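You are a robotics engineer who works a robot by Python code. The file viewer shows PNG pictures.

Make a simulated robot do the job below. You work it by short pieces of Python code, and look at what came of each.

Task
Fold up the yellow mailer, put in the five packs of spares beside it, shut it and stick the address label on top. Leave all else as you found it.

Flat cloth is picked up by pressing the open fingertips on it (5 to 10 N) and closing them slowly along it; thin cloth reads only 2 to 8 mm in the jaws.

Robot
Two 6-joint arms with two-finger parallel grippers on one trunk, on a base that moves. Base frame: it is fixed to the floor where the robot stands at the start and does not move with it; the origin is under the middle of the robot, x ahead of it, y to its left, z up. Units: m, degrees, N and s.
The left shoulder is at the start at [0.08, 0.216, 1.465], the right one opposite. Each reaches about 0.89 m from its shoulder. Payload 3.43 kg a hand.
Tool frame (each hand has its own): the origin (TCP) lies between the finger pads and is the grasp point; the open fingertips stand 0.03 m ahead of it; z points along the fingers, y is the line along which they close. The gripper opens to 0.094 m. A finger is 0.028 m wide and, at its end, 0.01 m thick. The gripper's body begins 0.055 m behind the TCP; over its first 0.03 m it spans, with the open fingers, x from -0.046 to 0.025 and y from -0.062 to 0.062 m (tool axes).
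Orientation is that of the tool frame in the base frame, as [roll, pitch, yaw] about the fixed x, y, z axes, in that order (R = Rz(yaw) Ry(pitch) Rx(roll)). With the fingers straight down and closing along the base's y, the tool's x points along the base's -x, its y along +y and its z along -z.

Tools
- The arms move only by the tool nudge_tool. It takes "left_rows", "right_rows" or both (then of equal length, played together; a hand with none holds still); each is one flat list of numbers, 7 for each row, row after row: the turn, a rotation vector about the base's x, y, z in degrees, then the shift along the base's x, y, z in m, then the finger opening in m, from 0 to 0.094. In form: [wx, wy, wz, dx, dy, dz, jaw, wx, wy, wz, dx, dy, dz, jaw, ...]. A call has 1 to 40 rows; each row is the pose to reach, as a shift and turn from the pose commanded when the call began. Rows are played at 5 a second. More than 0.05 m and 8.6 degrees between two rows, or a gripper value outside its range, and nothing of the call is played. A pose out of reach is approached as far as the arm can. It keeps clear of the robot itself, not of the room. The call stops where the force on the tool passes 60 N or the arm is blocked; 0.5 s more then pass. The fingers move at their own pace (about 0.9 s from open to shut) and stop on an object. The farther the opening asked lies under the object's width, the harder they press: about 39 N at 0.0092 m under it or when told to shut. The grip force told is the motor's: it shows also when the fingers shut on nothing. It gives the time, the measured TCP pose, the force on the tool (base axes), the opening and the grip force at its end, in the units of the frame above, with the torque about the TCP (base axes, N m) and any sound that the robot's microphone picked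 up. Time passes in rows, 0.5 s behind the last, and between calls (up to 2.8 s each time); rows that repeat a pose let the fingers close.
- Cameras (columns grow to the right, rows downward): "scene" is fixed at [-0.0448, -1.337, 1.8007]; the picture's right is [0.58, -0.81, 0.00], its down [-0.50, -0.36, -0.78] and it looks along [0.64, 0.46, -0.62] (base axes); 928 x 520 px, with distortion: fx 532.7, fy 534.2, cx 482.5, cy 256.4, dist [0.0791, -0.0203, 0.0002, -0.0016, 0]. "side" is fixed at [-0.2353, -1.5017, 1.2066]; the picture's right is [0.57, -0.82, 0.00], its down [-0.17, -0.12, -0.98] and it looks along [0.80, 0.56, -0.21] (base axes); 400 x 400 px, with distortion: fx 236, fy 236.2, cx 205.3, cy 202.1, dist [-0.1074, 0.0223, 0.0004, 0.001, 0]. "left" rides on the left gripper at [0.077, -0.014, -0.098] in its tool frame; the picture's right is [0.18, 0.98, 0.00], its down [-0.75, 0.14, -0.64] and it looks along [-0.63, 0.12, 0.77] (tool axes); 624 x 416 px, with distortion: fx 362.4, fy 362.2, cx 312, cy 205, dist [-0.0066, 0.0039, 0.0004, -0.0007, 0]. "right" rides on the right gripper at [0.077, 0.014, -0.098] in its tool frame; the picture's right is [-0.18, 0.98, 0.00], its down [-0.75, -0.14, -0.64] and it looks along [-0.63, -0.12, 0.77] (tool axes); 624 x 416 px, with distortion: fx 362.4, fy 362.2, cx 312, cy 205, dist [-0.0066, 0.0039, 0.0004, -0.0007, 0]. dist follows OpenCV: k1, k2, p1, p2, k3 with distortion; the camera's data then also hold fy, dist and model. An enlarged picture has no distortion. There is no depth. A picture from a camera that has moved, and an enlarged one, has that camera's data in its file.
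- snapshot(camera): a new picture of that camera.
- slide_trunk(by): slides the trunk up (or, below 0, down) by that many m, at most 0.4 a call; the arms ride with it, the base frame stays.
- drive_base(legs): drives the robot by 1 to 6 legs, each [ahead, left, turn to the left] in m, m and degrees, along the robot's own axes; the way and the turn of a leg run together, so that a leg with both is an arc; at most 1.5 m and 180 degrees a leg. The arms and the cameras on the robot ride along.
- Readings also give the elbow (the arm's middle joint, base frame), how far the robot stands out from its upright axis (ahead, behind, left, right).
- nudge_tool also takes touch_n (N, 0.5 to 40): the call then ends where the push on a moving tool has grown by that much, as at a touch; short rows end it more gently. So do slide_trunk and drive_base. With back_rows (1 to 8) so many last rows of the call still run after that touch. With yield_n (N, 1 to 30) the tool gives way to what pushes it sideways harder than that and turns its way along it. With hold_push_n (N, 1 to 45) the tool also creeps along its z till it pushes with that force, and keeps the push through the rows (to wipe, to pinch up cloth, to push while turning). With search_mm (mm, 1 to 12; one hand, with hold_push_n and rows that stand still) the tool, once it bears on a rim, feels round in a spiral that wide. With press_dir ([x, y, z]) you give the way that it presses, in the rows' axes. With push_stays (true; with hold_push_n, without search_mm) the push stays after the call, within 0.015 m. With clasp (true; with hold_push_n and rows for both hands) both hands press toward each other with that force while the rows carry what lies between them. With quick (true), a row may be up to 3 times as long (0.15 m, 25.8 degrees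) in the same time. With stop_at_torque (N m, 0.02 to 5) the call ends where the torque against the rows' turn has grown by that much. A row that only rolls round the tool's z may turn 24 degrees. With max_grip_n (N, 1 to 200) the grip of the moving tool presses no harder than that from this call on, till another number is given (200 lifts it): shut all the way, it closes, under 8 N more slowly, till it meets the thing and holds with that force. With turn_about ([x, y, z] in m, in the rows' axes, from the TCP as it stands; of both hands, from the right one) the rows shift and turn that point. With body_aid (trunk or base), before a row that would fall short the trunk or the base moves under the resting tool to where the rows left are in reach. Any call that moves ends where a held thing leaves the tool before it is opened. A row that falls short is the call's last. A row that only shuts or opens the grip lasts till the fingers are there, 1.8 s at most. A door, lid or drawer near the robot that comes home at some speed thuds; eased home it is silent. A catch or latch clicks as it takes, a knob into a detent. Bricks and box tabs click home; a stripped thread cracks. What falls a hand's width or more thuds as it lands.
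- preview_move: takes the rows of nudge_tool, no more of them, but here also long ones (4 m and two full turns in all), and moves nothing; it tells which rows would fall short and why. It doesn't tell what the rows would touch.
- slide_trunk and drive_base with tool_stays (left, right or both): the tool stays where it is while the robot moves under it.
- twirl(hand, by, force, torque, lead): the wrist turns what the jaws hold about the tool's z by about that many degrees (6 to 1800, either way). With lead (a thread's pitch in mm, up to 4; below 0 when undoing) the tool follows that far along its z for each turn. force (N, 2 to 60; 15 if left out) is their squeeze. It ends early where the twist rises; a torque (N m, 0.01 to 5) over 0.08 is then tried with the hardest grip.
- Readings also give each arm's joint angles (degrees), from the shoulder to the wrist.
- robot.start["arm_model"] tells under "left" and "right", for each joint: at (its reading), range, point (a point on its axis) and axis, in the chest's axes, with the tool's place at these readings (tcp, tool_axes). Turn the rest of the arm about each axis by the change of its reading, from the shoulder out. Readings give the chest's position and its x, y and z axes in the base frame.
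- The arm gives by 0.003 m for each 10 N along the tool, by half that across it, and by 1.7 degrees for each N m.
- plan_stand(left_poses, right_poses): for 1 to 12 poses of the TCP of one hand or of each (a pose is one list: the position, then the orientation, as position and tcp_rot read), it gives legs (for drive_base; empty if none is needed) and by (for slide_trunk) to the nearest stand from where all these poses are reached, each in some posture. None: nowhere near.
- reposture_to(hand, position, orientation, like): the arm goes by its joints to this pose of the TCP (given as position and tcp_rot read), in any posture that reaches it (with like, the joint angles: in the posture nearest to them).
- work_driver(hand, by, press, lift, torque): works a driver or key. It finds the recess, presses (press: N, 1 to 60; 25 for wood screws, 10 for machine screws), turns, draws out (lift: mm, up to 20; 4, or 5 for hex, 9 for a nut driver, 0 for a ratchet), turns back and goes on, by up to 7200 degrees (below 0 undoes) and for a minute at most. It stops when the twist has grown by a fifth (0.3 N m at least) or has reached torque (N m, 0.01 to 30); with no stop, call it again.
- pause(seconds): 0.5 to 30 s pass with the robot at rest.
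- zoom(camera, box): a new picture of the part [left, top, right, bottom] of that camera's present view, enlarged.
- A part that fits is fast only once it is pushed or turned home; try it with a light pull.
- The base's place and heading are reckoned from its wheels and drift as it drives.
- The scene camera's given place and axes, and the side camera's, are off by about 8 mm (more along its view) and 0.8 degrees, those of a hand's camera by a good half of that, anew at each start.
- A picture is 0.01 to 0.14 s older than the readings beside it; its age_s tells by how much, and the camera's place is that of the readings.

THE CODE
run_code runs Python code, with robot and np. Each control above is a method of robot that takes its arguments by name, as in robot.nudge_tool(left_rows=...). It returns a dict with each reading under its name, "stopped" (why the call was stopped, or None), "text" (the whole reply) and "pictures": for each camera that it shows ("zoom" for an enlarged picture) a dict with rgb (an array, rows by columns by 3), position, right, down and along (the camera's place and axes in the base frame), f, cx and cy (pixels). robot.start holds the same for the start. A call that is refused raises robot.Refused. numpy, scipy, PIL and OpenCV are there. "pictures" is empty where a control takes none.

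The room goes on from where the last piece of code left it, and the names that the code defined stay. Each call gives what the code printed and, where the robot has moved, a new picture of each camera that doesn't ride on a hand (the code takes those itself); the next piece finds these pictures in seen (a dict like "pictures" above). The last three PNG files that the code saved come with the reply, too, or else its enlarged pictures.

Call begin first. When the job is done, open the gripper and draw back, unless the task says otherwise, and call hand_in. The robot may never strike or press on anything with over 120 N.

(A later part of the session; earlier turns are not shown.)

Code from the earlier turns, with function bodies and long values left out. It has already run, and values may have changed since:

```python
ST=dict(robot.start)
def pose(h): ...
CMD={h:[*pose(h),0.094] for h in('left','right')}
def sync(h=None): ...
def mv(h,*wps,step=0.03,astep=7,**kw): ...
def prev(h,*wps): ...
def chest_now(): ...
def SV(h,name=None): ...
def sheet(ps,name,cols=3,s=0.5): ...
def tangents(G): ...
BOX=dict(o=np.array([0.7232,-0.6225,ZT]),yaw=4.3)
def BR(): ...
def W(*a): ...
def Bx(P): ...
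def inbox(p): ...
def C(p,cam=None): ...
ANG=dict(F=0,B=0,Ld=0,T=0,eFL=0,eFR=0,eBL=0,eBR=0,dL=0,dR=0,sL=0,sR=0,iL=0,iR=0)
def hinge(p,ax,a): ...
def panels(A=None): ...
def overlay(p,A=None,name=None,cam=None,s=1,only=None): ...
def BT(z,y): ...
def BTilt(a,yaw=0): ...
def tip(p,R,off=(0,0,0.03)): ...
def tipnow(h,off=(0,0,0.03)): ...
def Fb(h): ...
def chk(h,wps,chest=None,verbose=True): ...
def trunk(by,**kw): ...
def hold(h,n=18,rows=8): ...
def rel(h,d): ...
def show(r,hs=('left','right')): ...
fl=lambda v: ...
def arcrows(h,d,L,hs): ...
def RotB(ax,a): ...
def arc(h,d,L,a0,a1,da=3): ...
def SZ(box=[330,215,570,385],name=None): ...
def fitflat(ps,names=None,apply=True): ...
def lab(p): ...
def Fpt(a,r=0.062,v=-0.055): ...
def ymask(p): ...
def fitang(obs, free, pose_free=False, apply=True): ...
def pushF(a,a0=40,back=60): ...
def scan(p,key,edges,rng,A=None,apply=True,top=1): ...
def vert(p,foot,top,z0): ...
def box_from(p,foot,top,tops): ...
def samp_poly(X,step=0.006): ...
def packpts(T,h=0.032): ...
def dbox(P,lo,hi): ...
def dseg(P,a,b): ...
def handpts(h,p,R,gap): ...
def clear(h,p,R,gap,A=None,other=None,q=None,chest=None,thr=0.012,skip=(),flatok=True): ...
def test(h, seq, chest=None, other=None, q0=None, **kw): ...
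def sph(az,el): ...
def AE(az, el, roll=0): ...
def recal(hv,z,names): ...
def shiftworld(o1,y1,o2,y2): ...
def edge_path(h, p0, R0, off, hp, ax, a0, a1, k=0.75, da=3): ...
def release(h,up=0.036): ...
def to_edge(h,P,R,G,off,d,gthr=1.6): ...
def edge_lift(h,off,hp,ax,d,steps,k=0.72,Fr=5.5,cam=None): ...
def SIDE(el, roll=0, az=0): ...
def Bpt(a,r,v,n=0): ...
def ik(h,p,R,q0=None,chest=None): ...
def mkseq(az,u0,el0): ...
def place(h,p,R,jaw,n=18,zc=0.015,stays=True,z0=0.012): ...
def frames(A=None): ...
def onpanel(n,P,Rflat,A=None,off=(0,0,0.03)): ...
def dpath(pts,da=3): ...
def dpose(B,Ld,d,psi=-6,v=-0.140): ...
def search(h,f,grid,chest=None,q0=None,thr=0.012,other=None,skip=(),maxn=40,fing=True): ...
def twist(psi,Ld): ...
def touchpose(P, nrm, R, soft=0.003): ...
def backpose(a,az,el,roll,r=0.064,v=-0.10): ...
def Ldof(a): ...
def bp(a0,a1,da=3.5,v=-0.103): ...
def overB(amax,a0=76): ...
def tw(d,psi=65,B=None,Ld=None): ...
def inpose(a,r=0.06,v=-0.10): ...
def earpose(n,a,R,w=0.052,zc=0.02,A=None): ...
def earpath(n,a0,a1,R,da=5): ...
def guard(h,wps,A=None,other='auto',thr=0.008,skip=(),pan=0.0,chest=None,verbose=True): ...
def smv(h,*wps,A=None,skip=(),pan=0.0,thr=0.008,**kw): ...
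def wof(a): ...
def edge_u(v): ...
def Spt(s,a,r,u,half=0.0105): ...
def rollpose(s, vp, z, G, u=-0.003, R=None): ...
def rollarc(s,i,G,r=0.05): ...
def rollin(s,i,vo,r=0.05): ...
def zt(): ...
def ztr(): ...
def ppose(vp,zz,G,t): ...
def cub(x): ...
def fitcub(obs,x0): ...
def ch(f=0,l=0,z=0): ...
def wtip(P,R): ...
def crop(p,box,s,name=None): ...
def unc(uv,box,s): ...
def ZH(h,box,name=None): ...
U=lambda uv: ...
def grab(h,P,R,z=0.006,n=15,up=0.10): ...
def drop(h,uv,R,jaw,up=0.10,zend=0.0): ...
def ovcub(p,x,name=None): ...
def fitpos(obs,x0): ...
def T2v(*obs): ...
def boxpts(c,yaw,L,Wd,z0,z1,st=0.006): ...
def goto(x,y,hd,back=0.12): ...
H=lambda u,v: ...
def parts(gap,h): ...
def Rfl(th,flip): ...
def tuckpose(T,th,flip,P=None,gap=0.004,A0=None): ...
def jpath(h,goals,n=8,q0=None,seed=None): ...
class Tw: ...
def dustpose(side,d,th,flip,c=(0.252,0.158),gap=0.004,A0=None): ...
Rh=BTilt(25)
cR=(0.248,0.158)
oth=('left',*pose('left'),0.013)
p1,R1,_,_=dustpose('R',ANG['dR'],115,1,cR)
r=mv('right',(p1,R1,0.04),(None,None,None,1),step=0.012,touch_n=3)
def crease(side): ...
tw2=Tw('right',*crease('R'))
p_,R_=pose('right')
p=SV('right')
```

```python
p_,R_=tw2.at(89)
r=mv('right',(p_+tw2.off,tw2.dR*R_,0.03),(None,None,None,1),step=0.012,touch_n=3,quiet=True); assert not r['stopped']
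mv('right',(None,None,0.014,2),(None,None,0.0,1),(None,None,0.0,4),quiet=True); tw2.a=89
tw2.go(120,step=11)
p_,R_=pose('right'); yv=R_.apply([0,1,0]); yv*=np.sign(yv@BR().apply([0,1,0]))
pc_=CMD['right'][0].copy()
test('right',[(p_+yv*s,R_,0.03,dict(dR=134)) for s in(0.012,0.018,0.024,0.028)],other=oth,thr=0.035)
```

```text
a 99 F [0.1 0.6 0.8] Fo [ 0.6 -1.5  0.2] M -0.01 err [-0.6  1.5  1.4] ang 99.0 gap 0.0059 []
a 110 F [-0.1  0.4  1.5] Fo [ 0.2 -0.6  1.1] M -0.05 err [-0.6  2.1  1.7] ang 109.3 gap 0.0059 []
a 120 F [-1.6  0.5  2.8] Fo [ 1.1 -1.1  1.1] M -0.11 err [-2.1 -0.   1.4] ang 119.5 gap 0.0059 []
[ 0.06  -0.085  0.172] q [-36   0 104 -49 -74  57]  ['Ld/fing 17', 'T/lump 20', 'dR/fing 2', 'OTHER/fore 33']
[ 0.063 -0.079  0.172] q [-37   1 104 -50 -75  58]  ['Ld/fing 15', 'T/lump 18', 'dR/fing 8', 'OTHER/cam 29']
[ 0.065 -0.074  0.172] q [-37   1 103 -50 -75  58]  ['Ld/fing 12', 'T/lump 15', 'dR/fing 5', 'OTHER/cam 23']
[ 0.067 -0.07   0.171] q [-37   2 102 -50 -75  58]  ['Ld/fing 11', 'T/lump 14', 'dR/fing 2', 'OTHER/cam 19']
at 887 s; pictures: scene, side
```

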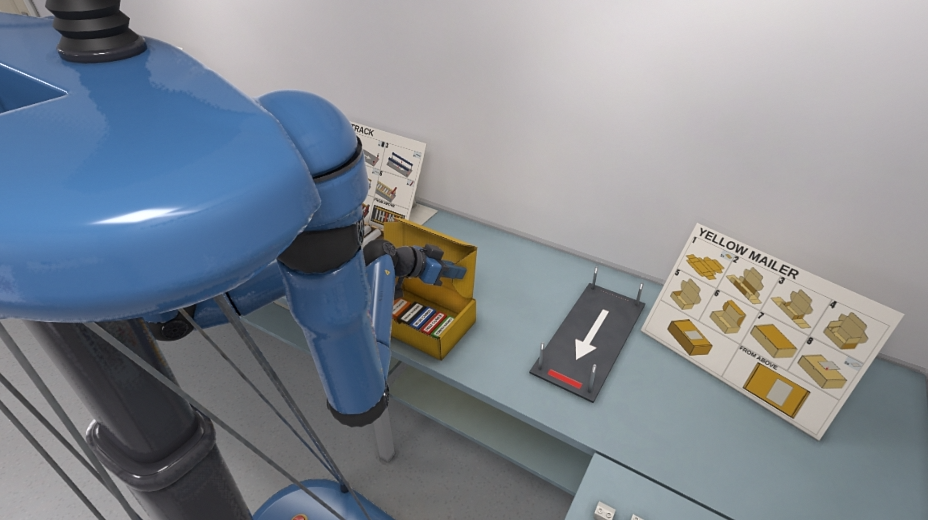

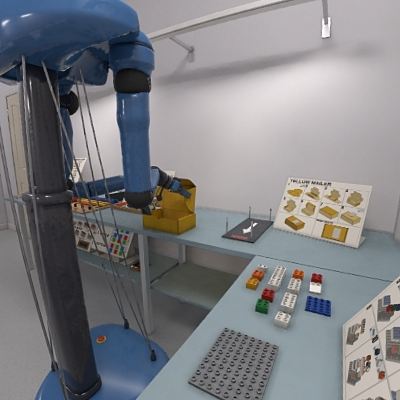

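```python
mv('right',(pc_,None,0.034,1),(pc_+yv*0.004,None,0.034,2),(pc_+yv*0.014,None,0.034,3),(pc_+yv*0.0245,None,0.034,4),(None,None,None,1))
p=SV('right'); overlay(p,dict(dR=132),name='a.png',only=['T','Ld','dR','sR','B'],s=2);
zb=SZ([380,200,500,340]); overlay(zb,dict(dR=132),name='b.png',only=['T','Ld','dR','dL']);
```

```text
R tip [ 0.0664 -0.0735  0.1717] rot [-174.2, 57.0, 165.4] F [ 1.3 -2.4  0.4] gap 0.0344 g 1.2 q [-37   2   0 102 -50 -76  59]
at 890 s; pictures: scene, side, a.png, b.png
```

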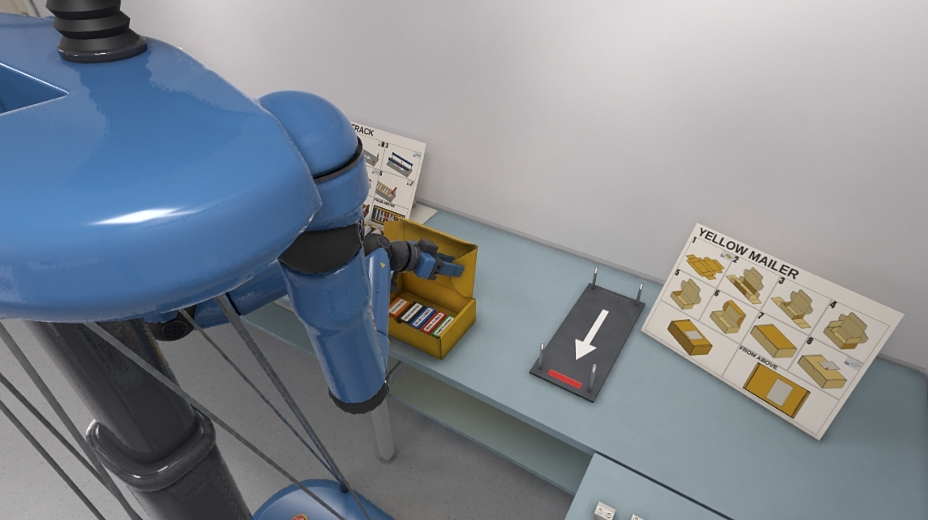

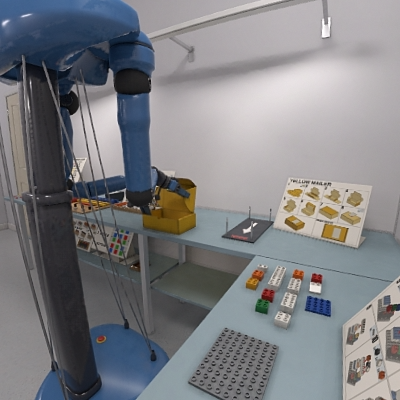

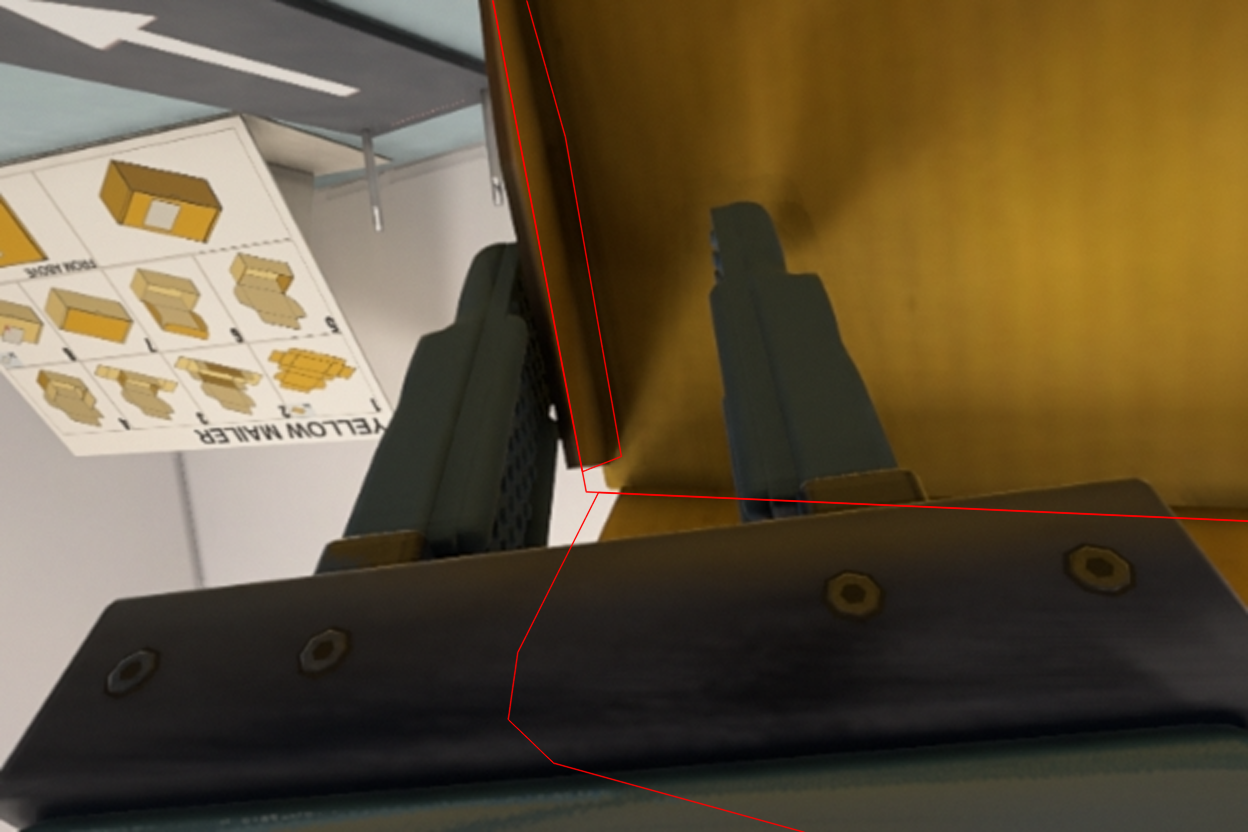

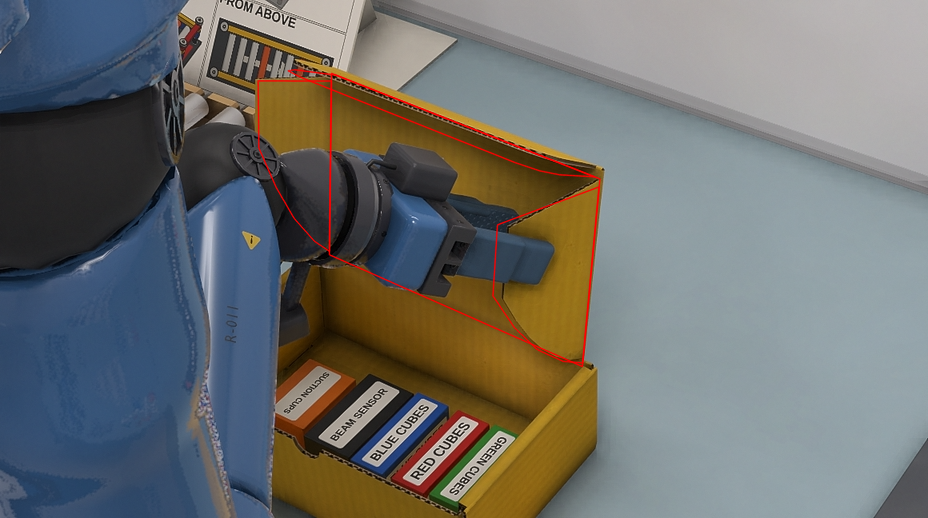

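```python
sav=dict(ANG); ANG['dR']=125
fitang([(zb,'dR',5,(508,219)),(zb,'dR',4,(504,289)),(zb,'Ld',1,(603,170)),(p,'dR',5,H(580,467)),(p,'Ld',1,H(606,485))],['Ld','dR'],pose_free=False,apply=False)
fitang([(zb,'dR',5,(508,219)),(zb,'dR',4,(504,289)),(zb,'Ld',1,(603,170)),(p,'dR',5,H(580,467)),(p,'Ld',1,H(606,485))],['Ld','dR'],pose_free=True,apply=False)
ANG.update(sav); show(ST)
```

```text
{'Ld': -10.3, 'dR': 122.4} [] res [ 1.9  4.4 -2.1  8.   4.7  2.8  3.9  1.5 -1.1 -4.1]
{'Ld': -6.7, 'dR': 84.1} [ 89.5978  39.2868 -34.5518] res [ 2.3  5.4 -3.3  3.   3.2 -0.1  2.6  0.1  1.1 -1.2]
L tip [-0.0405  0.1171  0.0525] rot [179.9, 24.9, -175.2] F [0.3 0.8 1.1] gap 0.0128 g 23.7 q [-22 -12   0 110 -10 -76  24]
R tip [ 0.0664 -0.0735  0.1717] rot [-174.2, 57.0, 165.4] F [ 1.3 -2.4  0.4] gap 0.0344 g 1.2 q [-37   2   0 102 -50 -76  59]
at 890 s; pictures: none, as the robot has not moved
```

```python
test('right',[(pose('right')[0]+BR().apply([-0.001,0.009,0]),pose('right')[1],0.034,dict(dR=132,Ld=-10))],other=oth,thr=0.035)
mv('right',(rel('right',[-0.001,0.009,0]),None,None,4),(None,None,None,2))
zb=SZ([380,200,500,340]); overlay(zb,dict(dR=130,Ld=-11),name='b.png',only=['T','Ld','dR','dL']);
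wps=[]
for a,s in((120,0.014),(110,0.006),(98,0.0),(92,0.0)):
    p_,R_=tw2.at(a); y_=R_.apply([0,1,0]); y_*=np.sign(y_@BR().apply([0,1,0])); wps.append((p_+tw2.off+y_*s,tw2.dR*R_,0.04))
mv('right',*wps,(wps[-1][0]-R_.apply([0,0,0.06]),None,None),(None,None,None,2),step=0.01,astep=4)
ANG['dR']=87
p=SV('right'); overlay(p,name='a.png',only=['T','Ld','dR','sR','B'],s=2);
```

```text
[ 0.065 -0.065  0.172] q [-38   3 101 -51 -76  60]  ['Ld/fing 17', 'T/lump 26', 'dR/fing 4', 'OTHER/cam 12']
R tip [ 0.067  -0.0614  0.1726] rot [-174.2, 57.0, 165.4] F [ 0.2 -2.1 -0.5] gap 0.0343 g 0.8 q [-39   3   0 101 -51 -76  60]
R tip [ 0.0055 -0.116   0.209 ] rot [178.8, 56.4, -172.6] F [-0.1  0.3  0.9] gap 0.04 g 0.0 q [-20 -19   0 129 -14 -55  17]
at 895 s; pictures: scene, side, b.png, a.png
```

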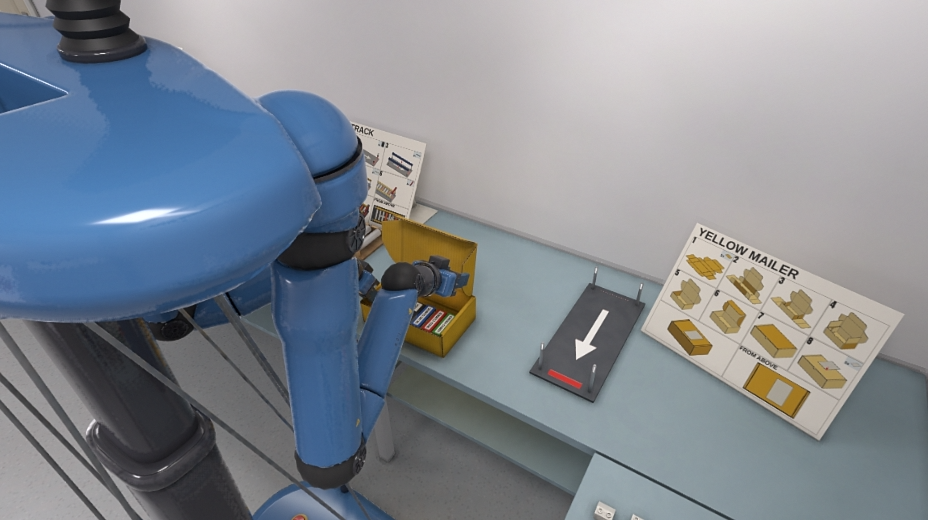

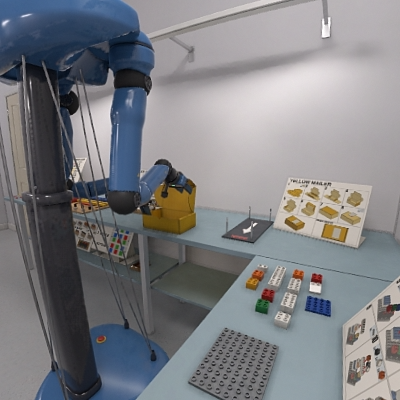

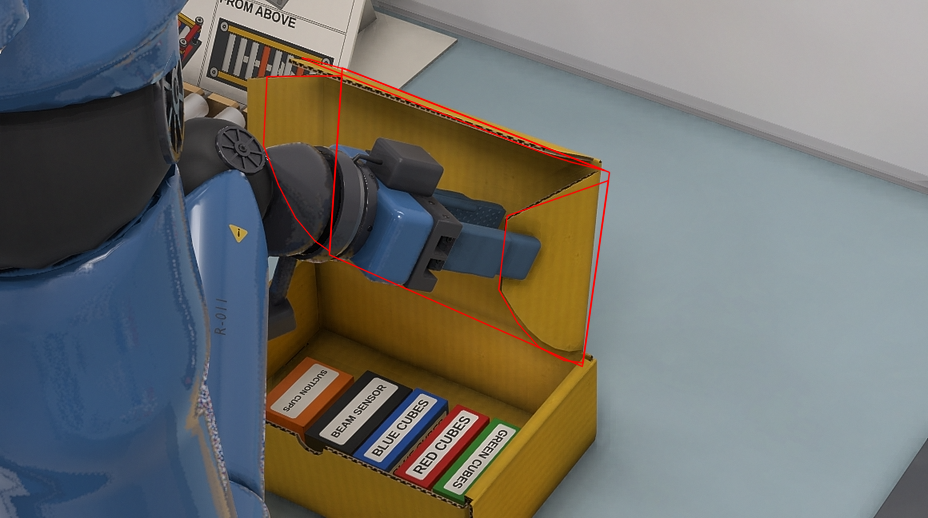

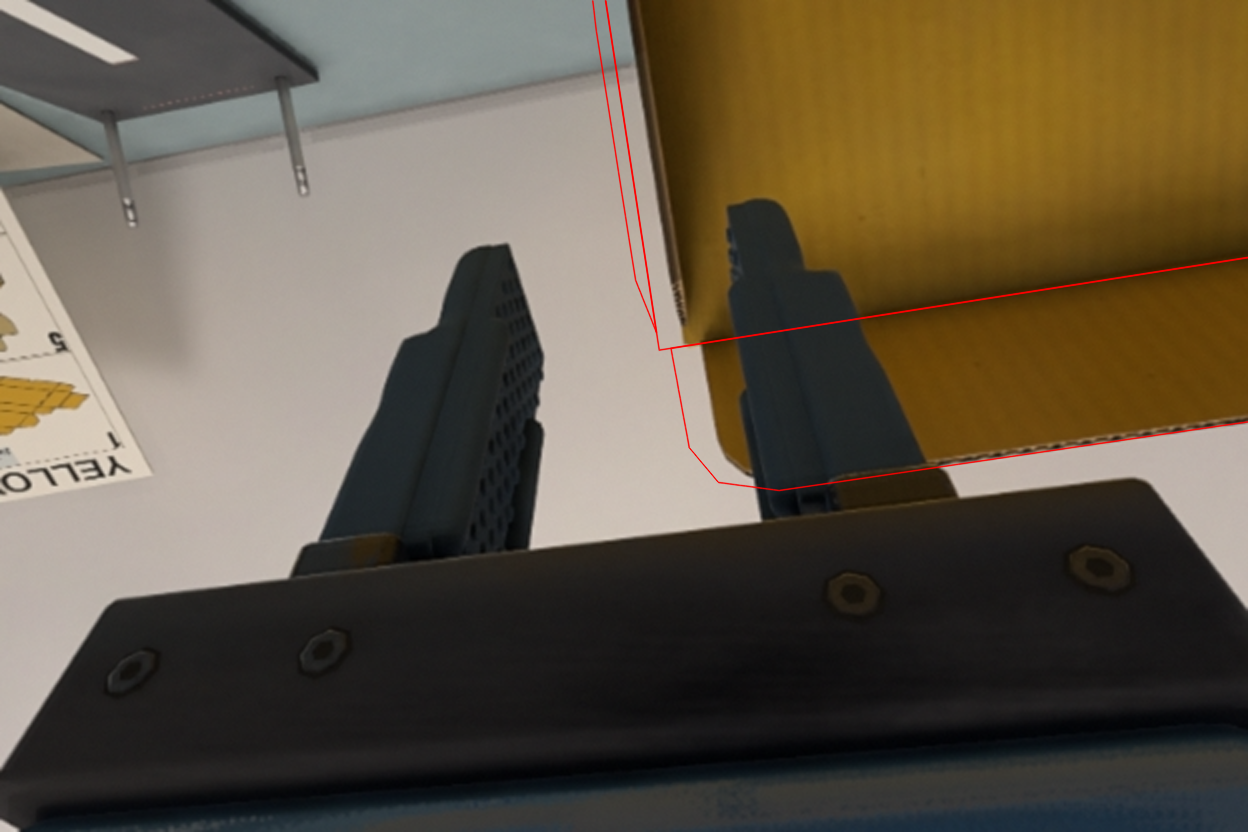

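```python
show(ST,('left',))
mv('left',(None,None,0.04,1),(None,None,0.04,4),quiet=True); sync('left')
smv('left',(tip([-0.055,0.1175,0.095],Rh),Rh,0.04),(tip([-0.07,0.13,0.15],Rh),Rh,0.04),(tip([-0.03,0.26,0.20],BTilt(30)),BTilt(30),0.05),(None,None,None,1))
smv('right',(tip([-0.04,-0.08,0.20],BTilt(30)),BTilt(30),0.094),(tip([-0.07,-0.02,0.17],BTilt(15)),BTilt(15),0.094),(None,None,None,2))
v1=SV('right'); overlay(v1,name='a.png',s=2)
zb=SZ([340,185,520,370]); overlay(zb,name='b.png');
```

```text
L tip [-0.0403  0.1172  0.0525] rot [180.0, 25.0, -175.4] F [-0.1  1.   1.9] gap 0.0128 g 23.3 q [-22 -12   0 110 -10 -76  24]
L tip [-0.0282  0.2632  0.202 ] rot [179.9, 30.1, -175.6] F [ 0.9  0.1 -0.4] gap 0.0499 g 0.0 q [  9 -10   0 135   4 -95  -6]
R tip [-0.072  -0.0169  0.1714] rot [-179.8, 15.1, -175.5] F [ 0.2  0.2 -0.4] gap 0.0935 g 0.0 q [ -35    1    0  122   -9 -110   30]
at 901 s; pictures: scene, side, a.png, b.png
```

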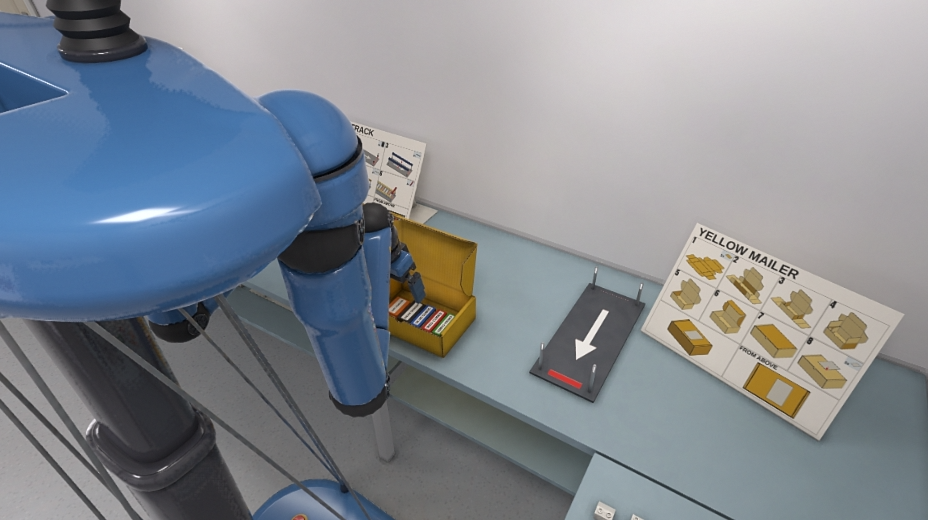

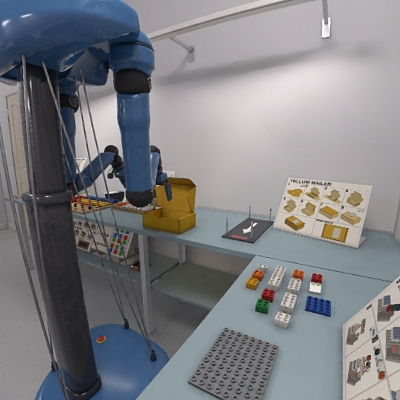

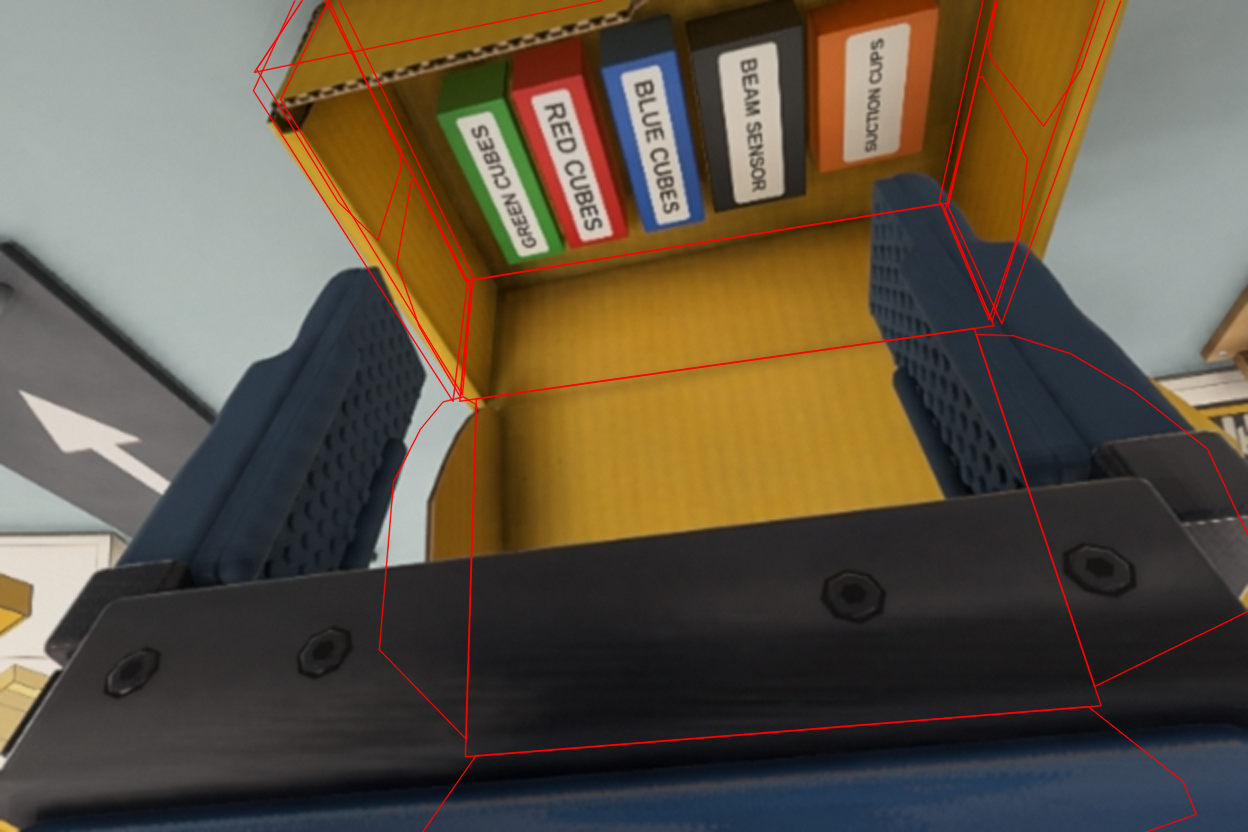

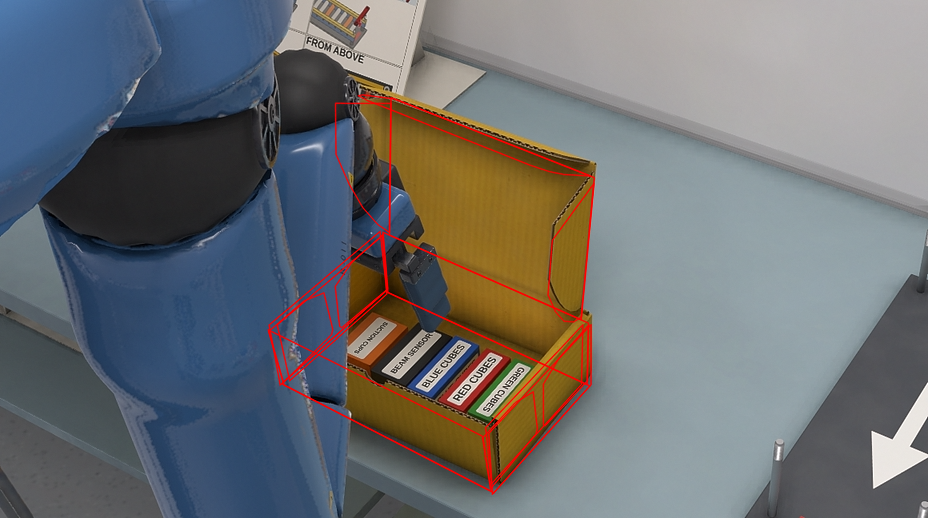

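```python
fitang([(v1,'F',1,H(275,107)),(v1,'F',(1,2),H(450,66)),(v1,'F',(1,2),H(600,22)),(v1,'B',(1,2),H(520,398)),(v1,'B',(1,2),H(880,342)),(v1,'Ld',(0,1),H(497,450)),(v1,'Ld',(0,1),H(499,545)),(v1,'sR',(1,2),H(303,172)),(v1,'sL',(1,2),H(1097,85)),(v1,'dR',4,H(430,500)),
 (zb,'F',1,(497,424)),(zb,'F',0,(499,483)),(zb,'Ld',1,(596,164)),(zb,'dR',5,(553,225)),(zb,'dR',4,(551,280))],['F','Ld','dR'],pose_free=True)
overlay(v1,name='a.png',s=2); overlay(zb,name='b.png'); print(BOX)
```

```text
{'F': 86.6, 'Ld': -9.0, 'dR': 89.8} [3.3856 2.6478 3.3139] res [-1.1  2.8  0.1 -1.6 -3.1  0.7  0.8  0.3  0.1 -1.6 -0.7  1.3 -4.4  3.1  0.   0.7 -0.8  1.   1.  -0.4 -2.3  0.4]
{'o': array([ 0.6742, -0.6214,  0.8   ]), 'yaw': np.float64(7.878591396020825)}
at 901 s; pictures: a.png, b.png
```

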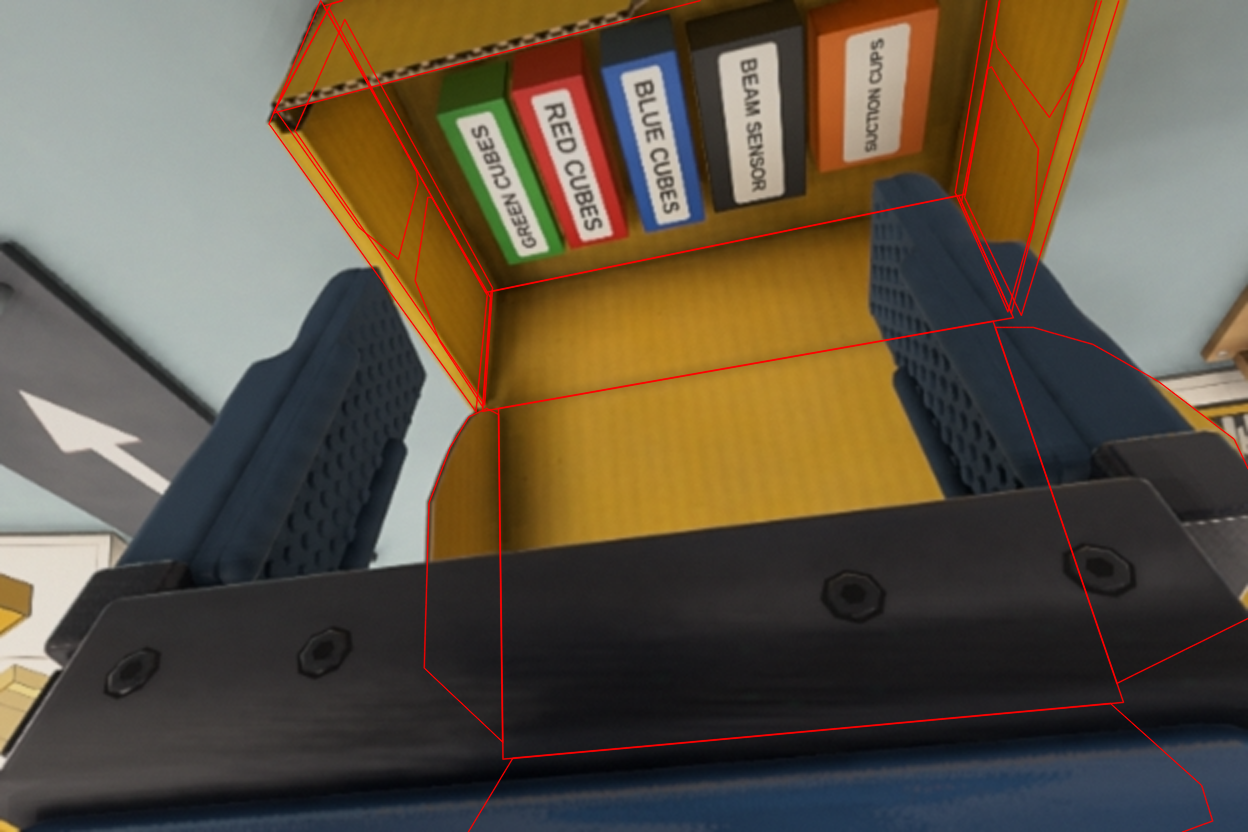

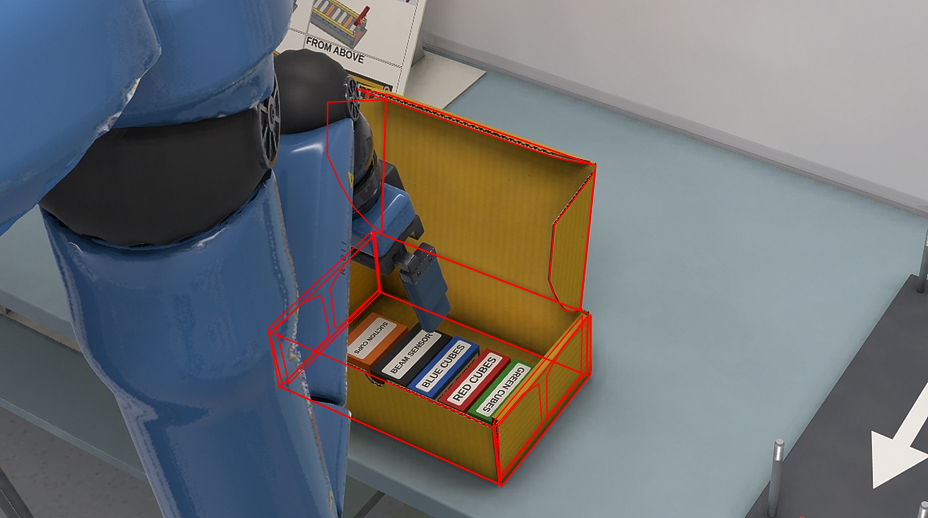

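```python
c0,A0=chest_now()
def othp(a,u=-0.04): 
    R=BTilt(a); return ('right',tip([u,-0.1172,0.054],R),R,0.013)
for a in(15,25,45,55):
    o_=othp(a); print('hold',a); test('right',[o_[1:]],thr=0.01)
    for th,c in((110,(0.25,0.158)),(115,(0.248,0.158)),(105,(0.258,0.158))):
        test('left',[dustpose('L',131,th,-1,c)],other=o_,thr=0.03,q0=[-38,7,0,94,58,-86,-70])
test('left',[dustpose('L',d,112,-1,(0.25,0.158)) for d in(0,30,60,90,110,131)],thr=0.03)
```

```text
hold 15
[-0.04  -0.117  0.054] q [-16  -5 106  -3 -86  11]  ['sR/fing 3', 'iR/fing 4']
[0.071 0.087 0.174] q [-40  13  86 -62 -93  74]  ['Ld/fing 15', 'T/lump 5', 'dL/fing 2', 'OTHER/fore -24']
[0.07  0.087 0.171] q [-39  13  87 -57 -95  72]  ['Ld/fing 14', 'T/lump -0', 'dL/fing 2', 'OTHER/fore -16']
[0.073 0.087 0.183] q [-41  13  84 -67 -92  76]  ['T/lump 8', 'dL/fing 2', 'OTHER/fore -30']
hold 25
[-0.04  -0.117  0.054] q [-17 -11 109  -5 -74  13]  ['sR/fing 3', 'iR/fing 4']
[0.071 0.087 0.174] q [-40  13  86 -62 -93  74]  ['Ld/fing 15', 'T/lump 5', 'dL/fing 2', 'OTHER/cam -5']
[0.07  0.087 0.171] q [-39  13  87 -57 -95  72]  ['Ld/fing 14', 'T/lump -0', 'dL/fing 2', 'OTHER/cam -2']
[0.073 0.087 0.183] q [-41  13  84 -67 -92  76]  ['T/lump 8', 'dL/fing 2', 'OTHER/fore -11']
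hold 45
[-0.04  -0.117  0.054] q [-21 -20 109 -16 -45  23]  ['F/fing -3', 'sR/fing 3', 'iR/fing 4']
[0.071 0.087 0.174] q [-40  13  86 -62 -93  74]  ['Ld/fing 15', 'T/lump 5', 'dL/fing 2', 'OTHER/cam 23']
[0.07  0.087 0.171] q [-39  13  87 -57 -95  72]  ['Ld/fing 14', 'T/lump -0', 'dL/fing 2', 'OTHER/cam 28']
[0.073 0.087 0.183] q [-41  13  84 -67 -92  76]  ['T/lump 8', 'dL/fing 2', 'OTHER/cam 21']
hold 55
[-0.04  -0.117  0.054] q [-23 -23 105 -30 -31  37]  ['F/fing -8', 'sR/fing 3', 'iR/fing 4']
[0.071 0.087 0.174] q [-40  13  86 -62 -93  74]  ['Ld/fing 15', 'T/lump 5', 'dL/fing 2']
[0.07  0.087 0.171] q [-39  13  87 -57 -95  72]  ['Ld/fing 14', 'T/lump -0', 'dL/fing 2']
[0.073 0.087 0.183] q [-41  13  84 -67 -92  76]  ['T/lump 8', 'dL/fing 2']
[0.096 0.145 0.168] q [  17   27   59   67 -104  -88]  ['dL/fing 2']
[0.079 0.14  0.172] q [ 16   4  95  61 -83 -64]  ['dL/fing 2']
[0.067 0.128 0.174] q [  2 -11 115  32 -54 -31]  ['dL/fing 2']
[0.062 0.11  0.175] q [-24 -10 115 -30 -56  35]  ['dL/fing 2']
[0.064 0.098 0.175] q [-36  -1 105 -51 -76  58]  ['T/lump 28', 'dL/fing 2']
[0.07  0.087 0.174] q [-40  13  86 -60 -94  73]  ['Ld/fing 15', 'T/lump 2', 'dL/fing 2']
at 901 s; pictures: none, as the robot has not moved
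```

```python
Rh=BTilt(40); PHr=[-0.029,-0.1175,0.054]
prev('right',(tip([-0.05,-0.1175,0.11],Rh),Rh,0.036),(tip(PHr,Rh),Rh,0.036))
o_=('right',tip(PHr,Rh),Rh,0.013); cL=(0.256,0.158)
test('right',[o_[1:]],thr=0.02)
test('left',[dustpose('L',d,106,-1,cL) for d in(0,30,60,90,110,122,131)],other=o_,thr=0.03)
smv('right',(tip([-0.05,-0.1175,0.14],Rh),Rh,0.036),(tip([-0.04,-0.1175,0.098],Rh),Rh,0.036),(None,None,None,2))
p=SV('right'); im1=overlay(p,only=['sR','iR','F'])
p1,R1,_,_=dustpose('L',0,106,-1,cL)
pre=p1+BR().apply([0,0.06,0.005])
wp=jpath('left',[(pre,R1,0.05)])
print([Bx(w[0]+w[1].apply([0,0,.03])).round(3).tolist() for w in wp])
smv('left',*wp,(None,None,None,2),pan=0.005,thr=0.015)
p=SV('left'); im2=overlay(p,only=['T','Ld','dL'])
sheet([im1,im2],'a.png',2,1)
```

```text
every row is in reach
[-0.029 -0.118  0.054] q [-19 -17 108 -12 -53  18]  ['F/fing 10', 'eFR/fing 6', 'sR/fing 3', 'iR/fing 4']
[0.098 0.145 0.176] q [  18   28   55   72 -104  -90]  ['dL/fing 2']
[0.081 0.14  0.179] q [ 18   4  94  67 -80 -68]  ['dL/fing 2']
[0.068 0.127 0.181] q [  3 -13 114  38 -47 -36]  ['dL/fing 2']
[0.064 0.11  0.182] q [-26 -12 114 -36 -49  40]  ['dL/fing 2']
[0.066 0.098 0.182] q [-37  -2 104 -57 -72  62]  ['dL/fing 2']
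[0.069 0.092 0.181] q [-40   6  94 -63 -85  70]  ['T/lump 21', 'dL/fing 2', 'OTHER/cam 18']
[0.072 0.087 0.181] q [-41  13  85 -66 -92  75]  ['T/lump 7', 'dL/fing 2', 'OTHER/cam 8']
R tip [-0.041  -0.1157  0.0991] rot [-179.7, 39.9, -172.0] F [ 0.3  0.6 -0.3] gap 0.0362 g 0.2 q [-20 -18   0 118 -12 -61  18]
[[0.004, 0.243, 0.166], [0.021, 0.227, 0.138], [0.034, 0.213, 0.121], [0.047, 0.202, 0.115], [0.059, 0.195, 0.118], [0.071, 0.193, 0.131], [0.084, 0.196, 0.153], [0.098, 0.205, 0.181]]
L tip [0.0998 0.2059 0.1808] rot [-144.4, 70.5, 131.7] F [-0.2 -0.1  0.1] gap 0.0499 g 0.0 q [  25   32    0   48   70 -110  -95]
at 906 s; pictures: scene, side, a.png
```

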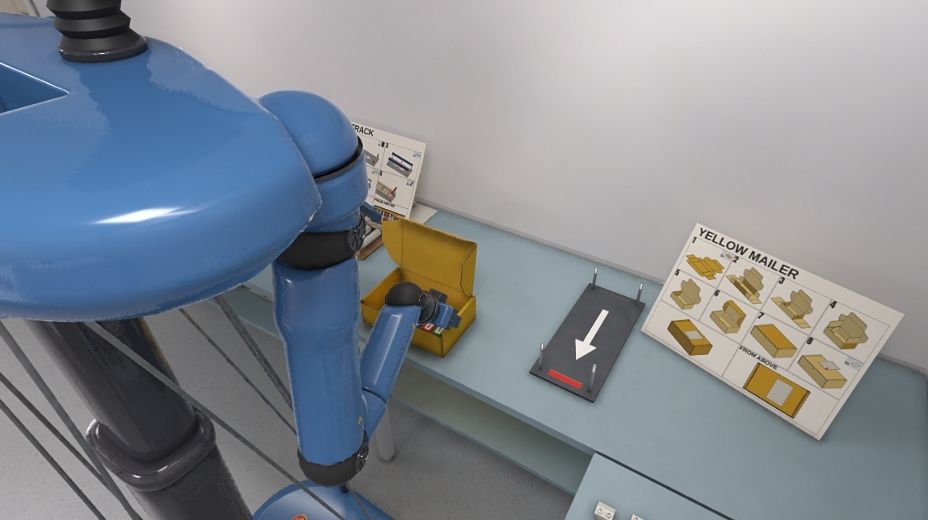

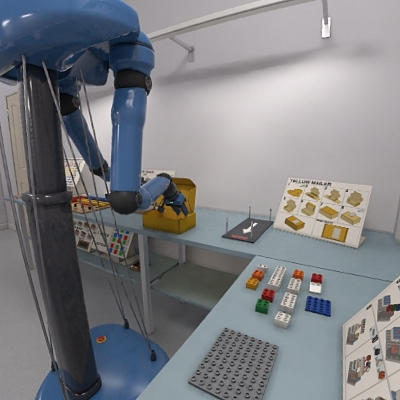

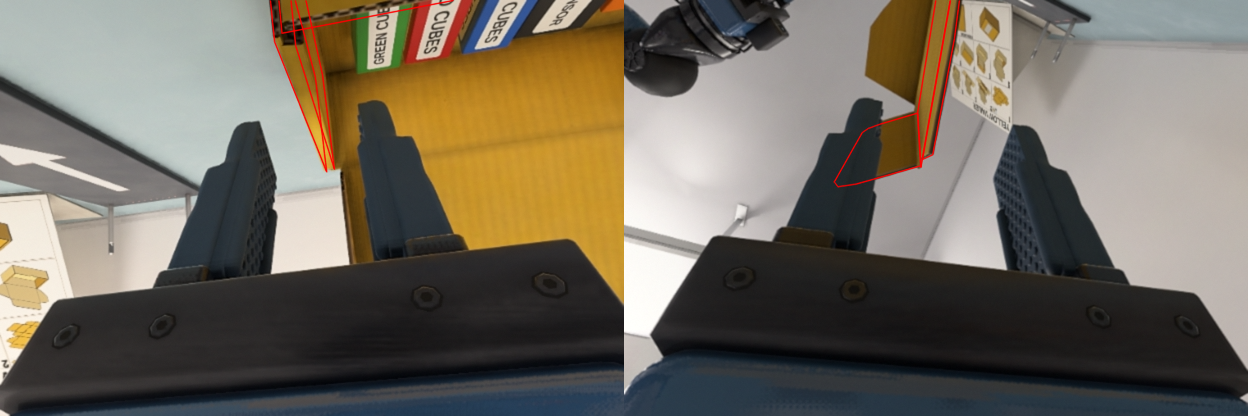

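```python
PHr=[-0.029,-0.1178,0.054]
r=mv('right',(tip(PHr,Rh),Rh,0.036),(None,None,None,1),step=0.01,touch_n=4); assert not r['stopped']
mv('right',(None,None,0.0,1),(None,None,0.0,6),max_grip_n=35)
r=mv('left',(p1,R1,0.04),(None,None,None,1),step=0.012,touch_n=3); assert not r['stopped']
mv('left',(None,None,0.014,3),(None,None,0.0,1),(None,None,0.0,5),max_grip_n=200)
tw3=Tw('left',*crease('L')); print(tw3.off)
oth=('right',*pose('right'),0.013)
test('left',[(*tw3.at(a),0.006,dict(dL=a)) for a in(45,90,110,122,131)],other=oth,thr=0.035)
tw3.go(100)
```

```text
R tip [-0.027  -0.1171  0.0553] rot [-179.7, 39.9, -172.0] F [-0.4 -0.4  0.3] gap 0.0362 g 0.0 q [-19 -16   0 108 -12 -54  18]
R tip [-0.0273 -0.1175  0.0548] rot [-179.7, 39.9, -172.0] F [ 0.3 -0.3  0.6] gap 0.0129 g 34.8 q [-19 -16   0 108 -12 -54  18]
L tip [0.0997 0.1443 0.175 ] rot [-144.4, 70.5, 131.9] F [-0.9 -0.5 -0.2] gap 0.0396 g 0.1 q [  18   28    0   54   72 -104  -90]
L tip [0.1001 0.1445 0.1751] rot [-144.5, 70.6, 131.7] F [0.1 0.1 1.2] gap 0.0062 g 38.6 q [  18   28    0   54   72 -104  -91]
[-0.0023 -0.0003  0.0007]
[0.075 0.136 0.18 ] q [ 13  -5 105  58 -64 -57]  ['dL/fing 1']
[0.064 0.112 0.182] q [-25 -12 114 -36 -49  40]  ['dL/fing 1']
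[0.065 0.1   0.182] q [-37  -2 104 -57 -72  62]  ['dL/fing 1']
[0.068 0.094 0.181] q [-40   6  94 -63 -84  70]  ['T/lump 22', 'dL/fing 1', 'OTHER/cam 20']
[0.071 0.089 0.181] q [-41  12  85 -66 -92  75]  ['Ld/fing 16', 'T/lump 8', 'dL/fing 1', 'OTHER/cam 6']
a 11 F [-0.7  0.9 -2.5] Fo [ 0.1 -0.5  1.4] M -0.00 err [ 0.  -0.6  2.2] ang 11.0 gap 0.0062 []
a 22 F [ 0.4  0.8 -1.4] Fo [ 0.4 -0.2  1.5] M -0.11 err [ 1.  -0.4  2.1] ang 22.0 gap 0.0062 []
a 33 F [ 1.5  2.  -0.2] Fo [-0.1 -0.8  0.4] M -0.17 err [-1.4  0.7  0.2] ang 33.3 gap 0.0062 []
a 44 F [ 1.1  0.  -1.8] Fo [-0.8 -1.   0.6] M -0.13 err [-1.2  0.5  1.6] ang 44.5 gap 0.0062 []
a 56 F [ 0.5  1.1 -1.3] Fo [-1.1 -2.   0.7] M -0.13 err [-1.8  0.   0.8] ang 55.3 gap 0.0062 []
a 67 F [0.3 0.9 0.6] Fo [-1.7  0.1  0.3] M -0.11 err [-0.5  0.9  1. ] ang 66.6 gap 0.0062 []
a 78 F [-0.4  1.   3.1] Fo [ 0.2 -0.4  1.2] M -0.07 err [-2.3  0.4  0.7] ang 77.9 gap 0.0062 []
a 89 F [-0.9  0.2 -1.5] Fo [1.8 0.1 0.2] M -0.05 err [-0.7  1.1  0.5] ang 88.7 gap 0.0062 []
a 100 F [-0.8  0.5 -0.6] Fo [ 0.5 -0.3  0.9] M -0.14 err [-1.   0.   1.6] ang 100.0 gap 0.0062 []
at 925 s; pictures: scene, side
```

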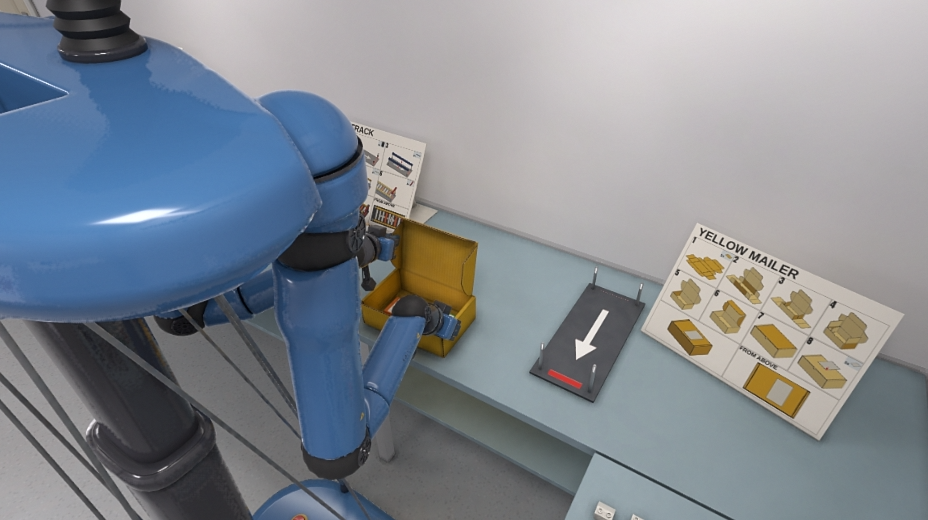

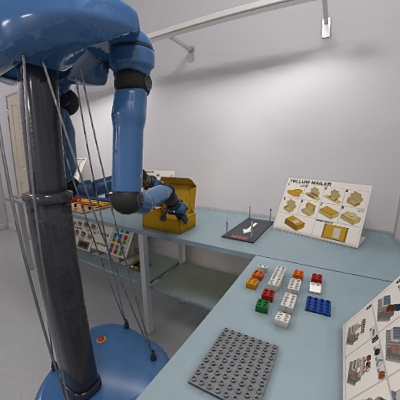

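```python
tw3.go(122,step=8)
zb=SZ([350,205,490,345],'b.png')
pl_=pose('left'); pr_=pose('right')
for a in(122,126,130):
    p_,R_=tw3.at(a); c=p_+R_.apply([0.085,-0.014,-0.105]); print(a,Bx(c),pr_[1].inv().apply(c-pr_[0]))
```

```text
a 107 F [-1.7 -1.  -1.8] Fo [1.5 0.7 0.6] M -0.13 err [-1.2  1.1  0.7] ang 107.1 gap 0.0062 []
a 115 F [-1.1 -1.3  2.9] Fo [ 2.3 -0.1 -0.3] M -0.06 err [-1.6 -0.6  2.5] ang 114.5 gap 0.0062 []
a 122 F [-1.3 -1.2 -0.1] Fo [3.  0.6 1.3] M -0.03 err [-0.8 -0.4  2. ] ang 121.8 gap 0.0062 []
122 [-0.061   0.0008  0.1613] [-0.0438  0.1187 -0.0741]
126 [-0.0532 -0.0096  0.1597] [-0.0489  0.1083 -0.0679]
130 [-0.0446 -0.0195  0.1581] [-0.0543  0.0984 -0.0611]
at 928 s; pictures: scene, side, b.png
```

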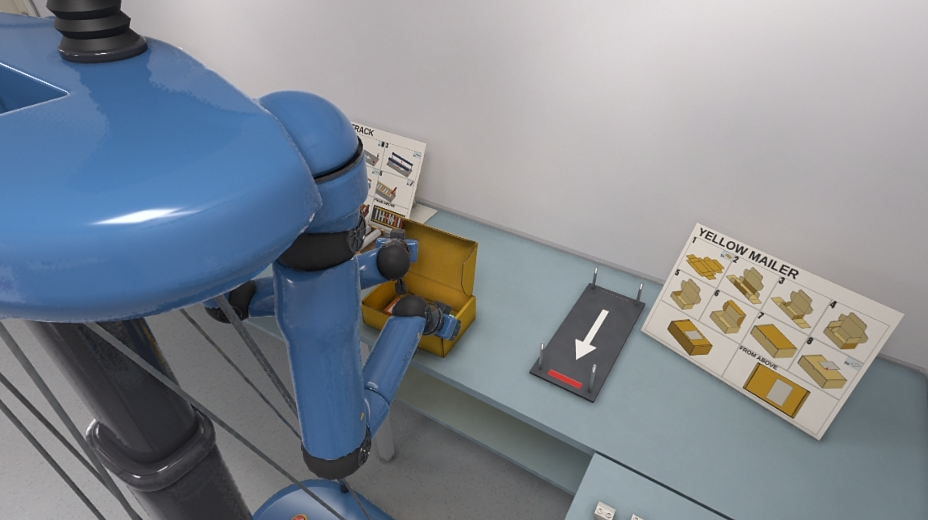

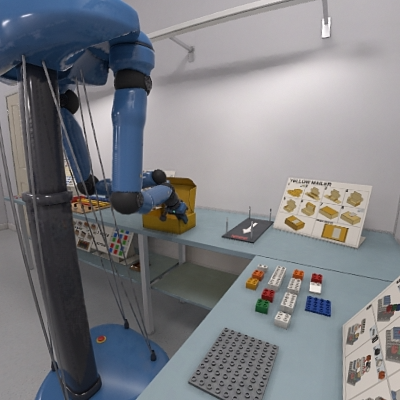

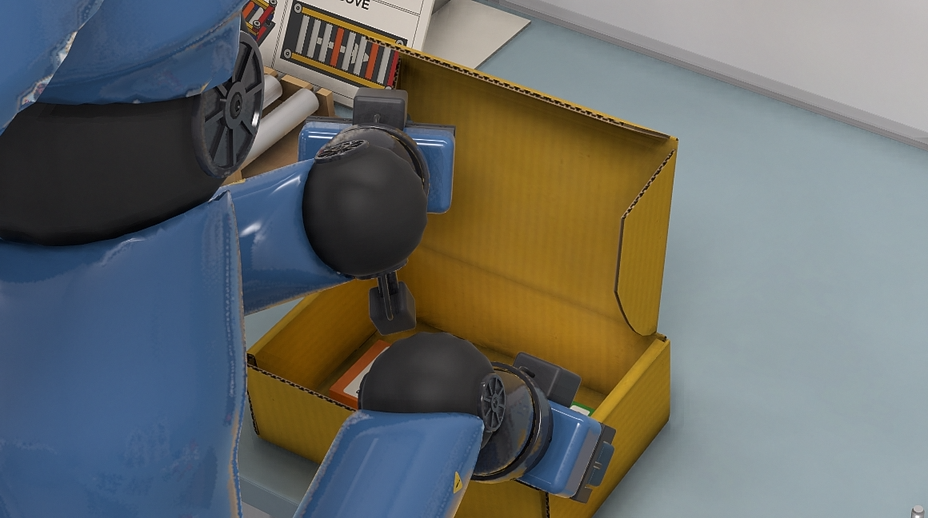

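```python
tw3.go(130,step=4)
tw3.go(92,step=12)
mv('left',(None,None,0.04,1),(None,None,0.04,4)); sync('left')
p_,R_=pose('left')
mv('left',(p_-R_.apply([0,0,0.06]),None,None),(None,None,None,2),step=0.015)
ANG['dL']=87
p=SV('left'); overlay(p,name='a.png',only=['T','Ld','dL','sL','B'],s=2);
```

```text
a 126 F [-1.8 -0.7  2.9] Fo [1.2 2.2 1.2] M -0.13 err [-0.8 -0.1  2. ] ang 125.8 gap 0.0062 []
a 130 F [-0.3 -0.3  3.7] Fo [ 2.4 -0.2  0.4] M -0.12 err [-1.2 -0.8  0.1] ang 129.8 gap 0.0062 []
a 120 F [-1.8 -2.2 -0.3] Fo [0.8 1.2 2.2] M -0.01 err [-0.6  0.6  1. ] ang 120.1 gap 0.006 []
a 111 F [-1.3 -1.8 -1.1] Fo [2.8 2.3 1.3] M -0.05 err [-1.3  0.7  0.8] ang 110.9 gap 0.006 []
a 102 F [-0.5 -1.2  0.7] Fo [1.  1.6 1.9] M -0.06 err [-2.3  1.1  1.6] ang 101.2 gap 0.006 []
a 92 F [-0.4  0.1  0.5] Fo [0.6 0.9 1.1] M -0.08 err [-1.9  1.3  0.7] ang 91.7 gap 0.006 []
L tip [0.0622 0.1125 0.1827] rot [179.1, 63.0, -170.7] F [ 0.4  0.4 -0.1] gap 0.0401 g 0.1 q [-27 -12   0 114 -39 -51  43]
L tip [0.0084 0.1086 0.2108] rot [179.0, 63.0, -170.7] F [ 0.6  0.1 -0.1] gap 0.0401 g 0.0 q [-34 -18   0 125 -43 -59  47]
at 937 s; pictures: scene, side, a.png
```

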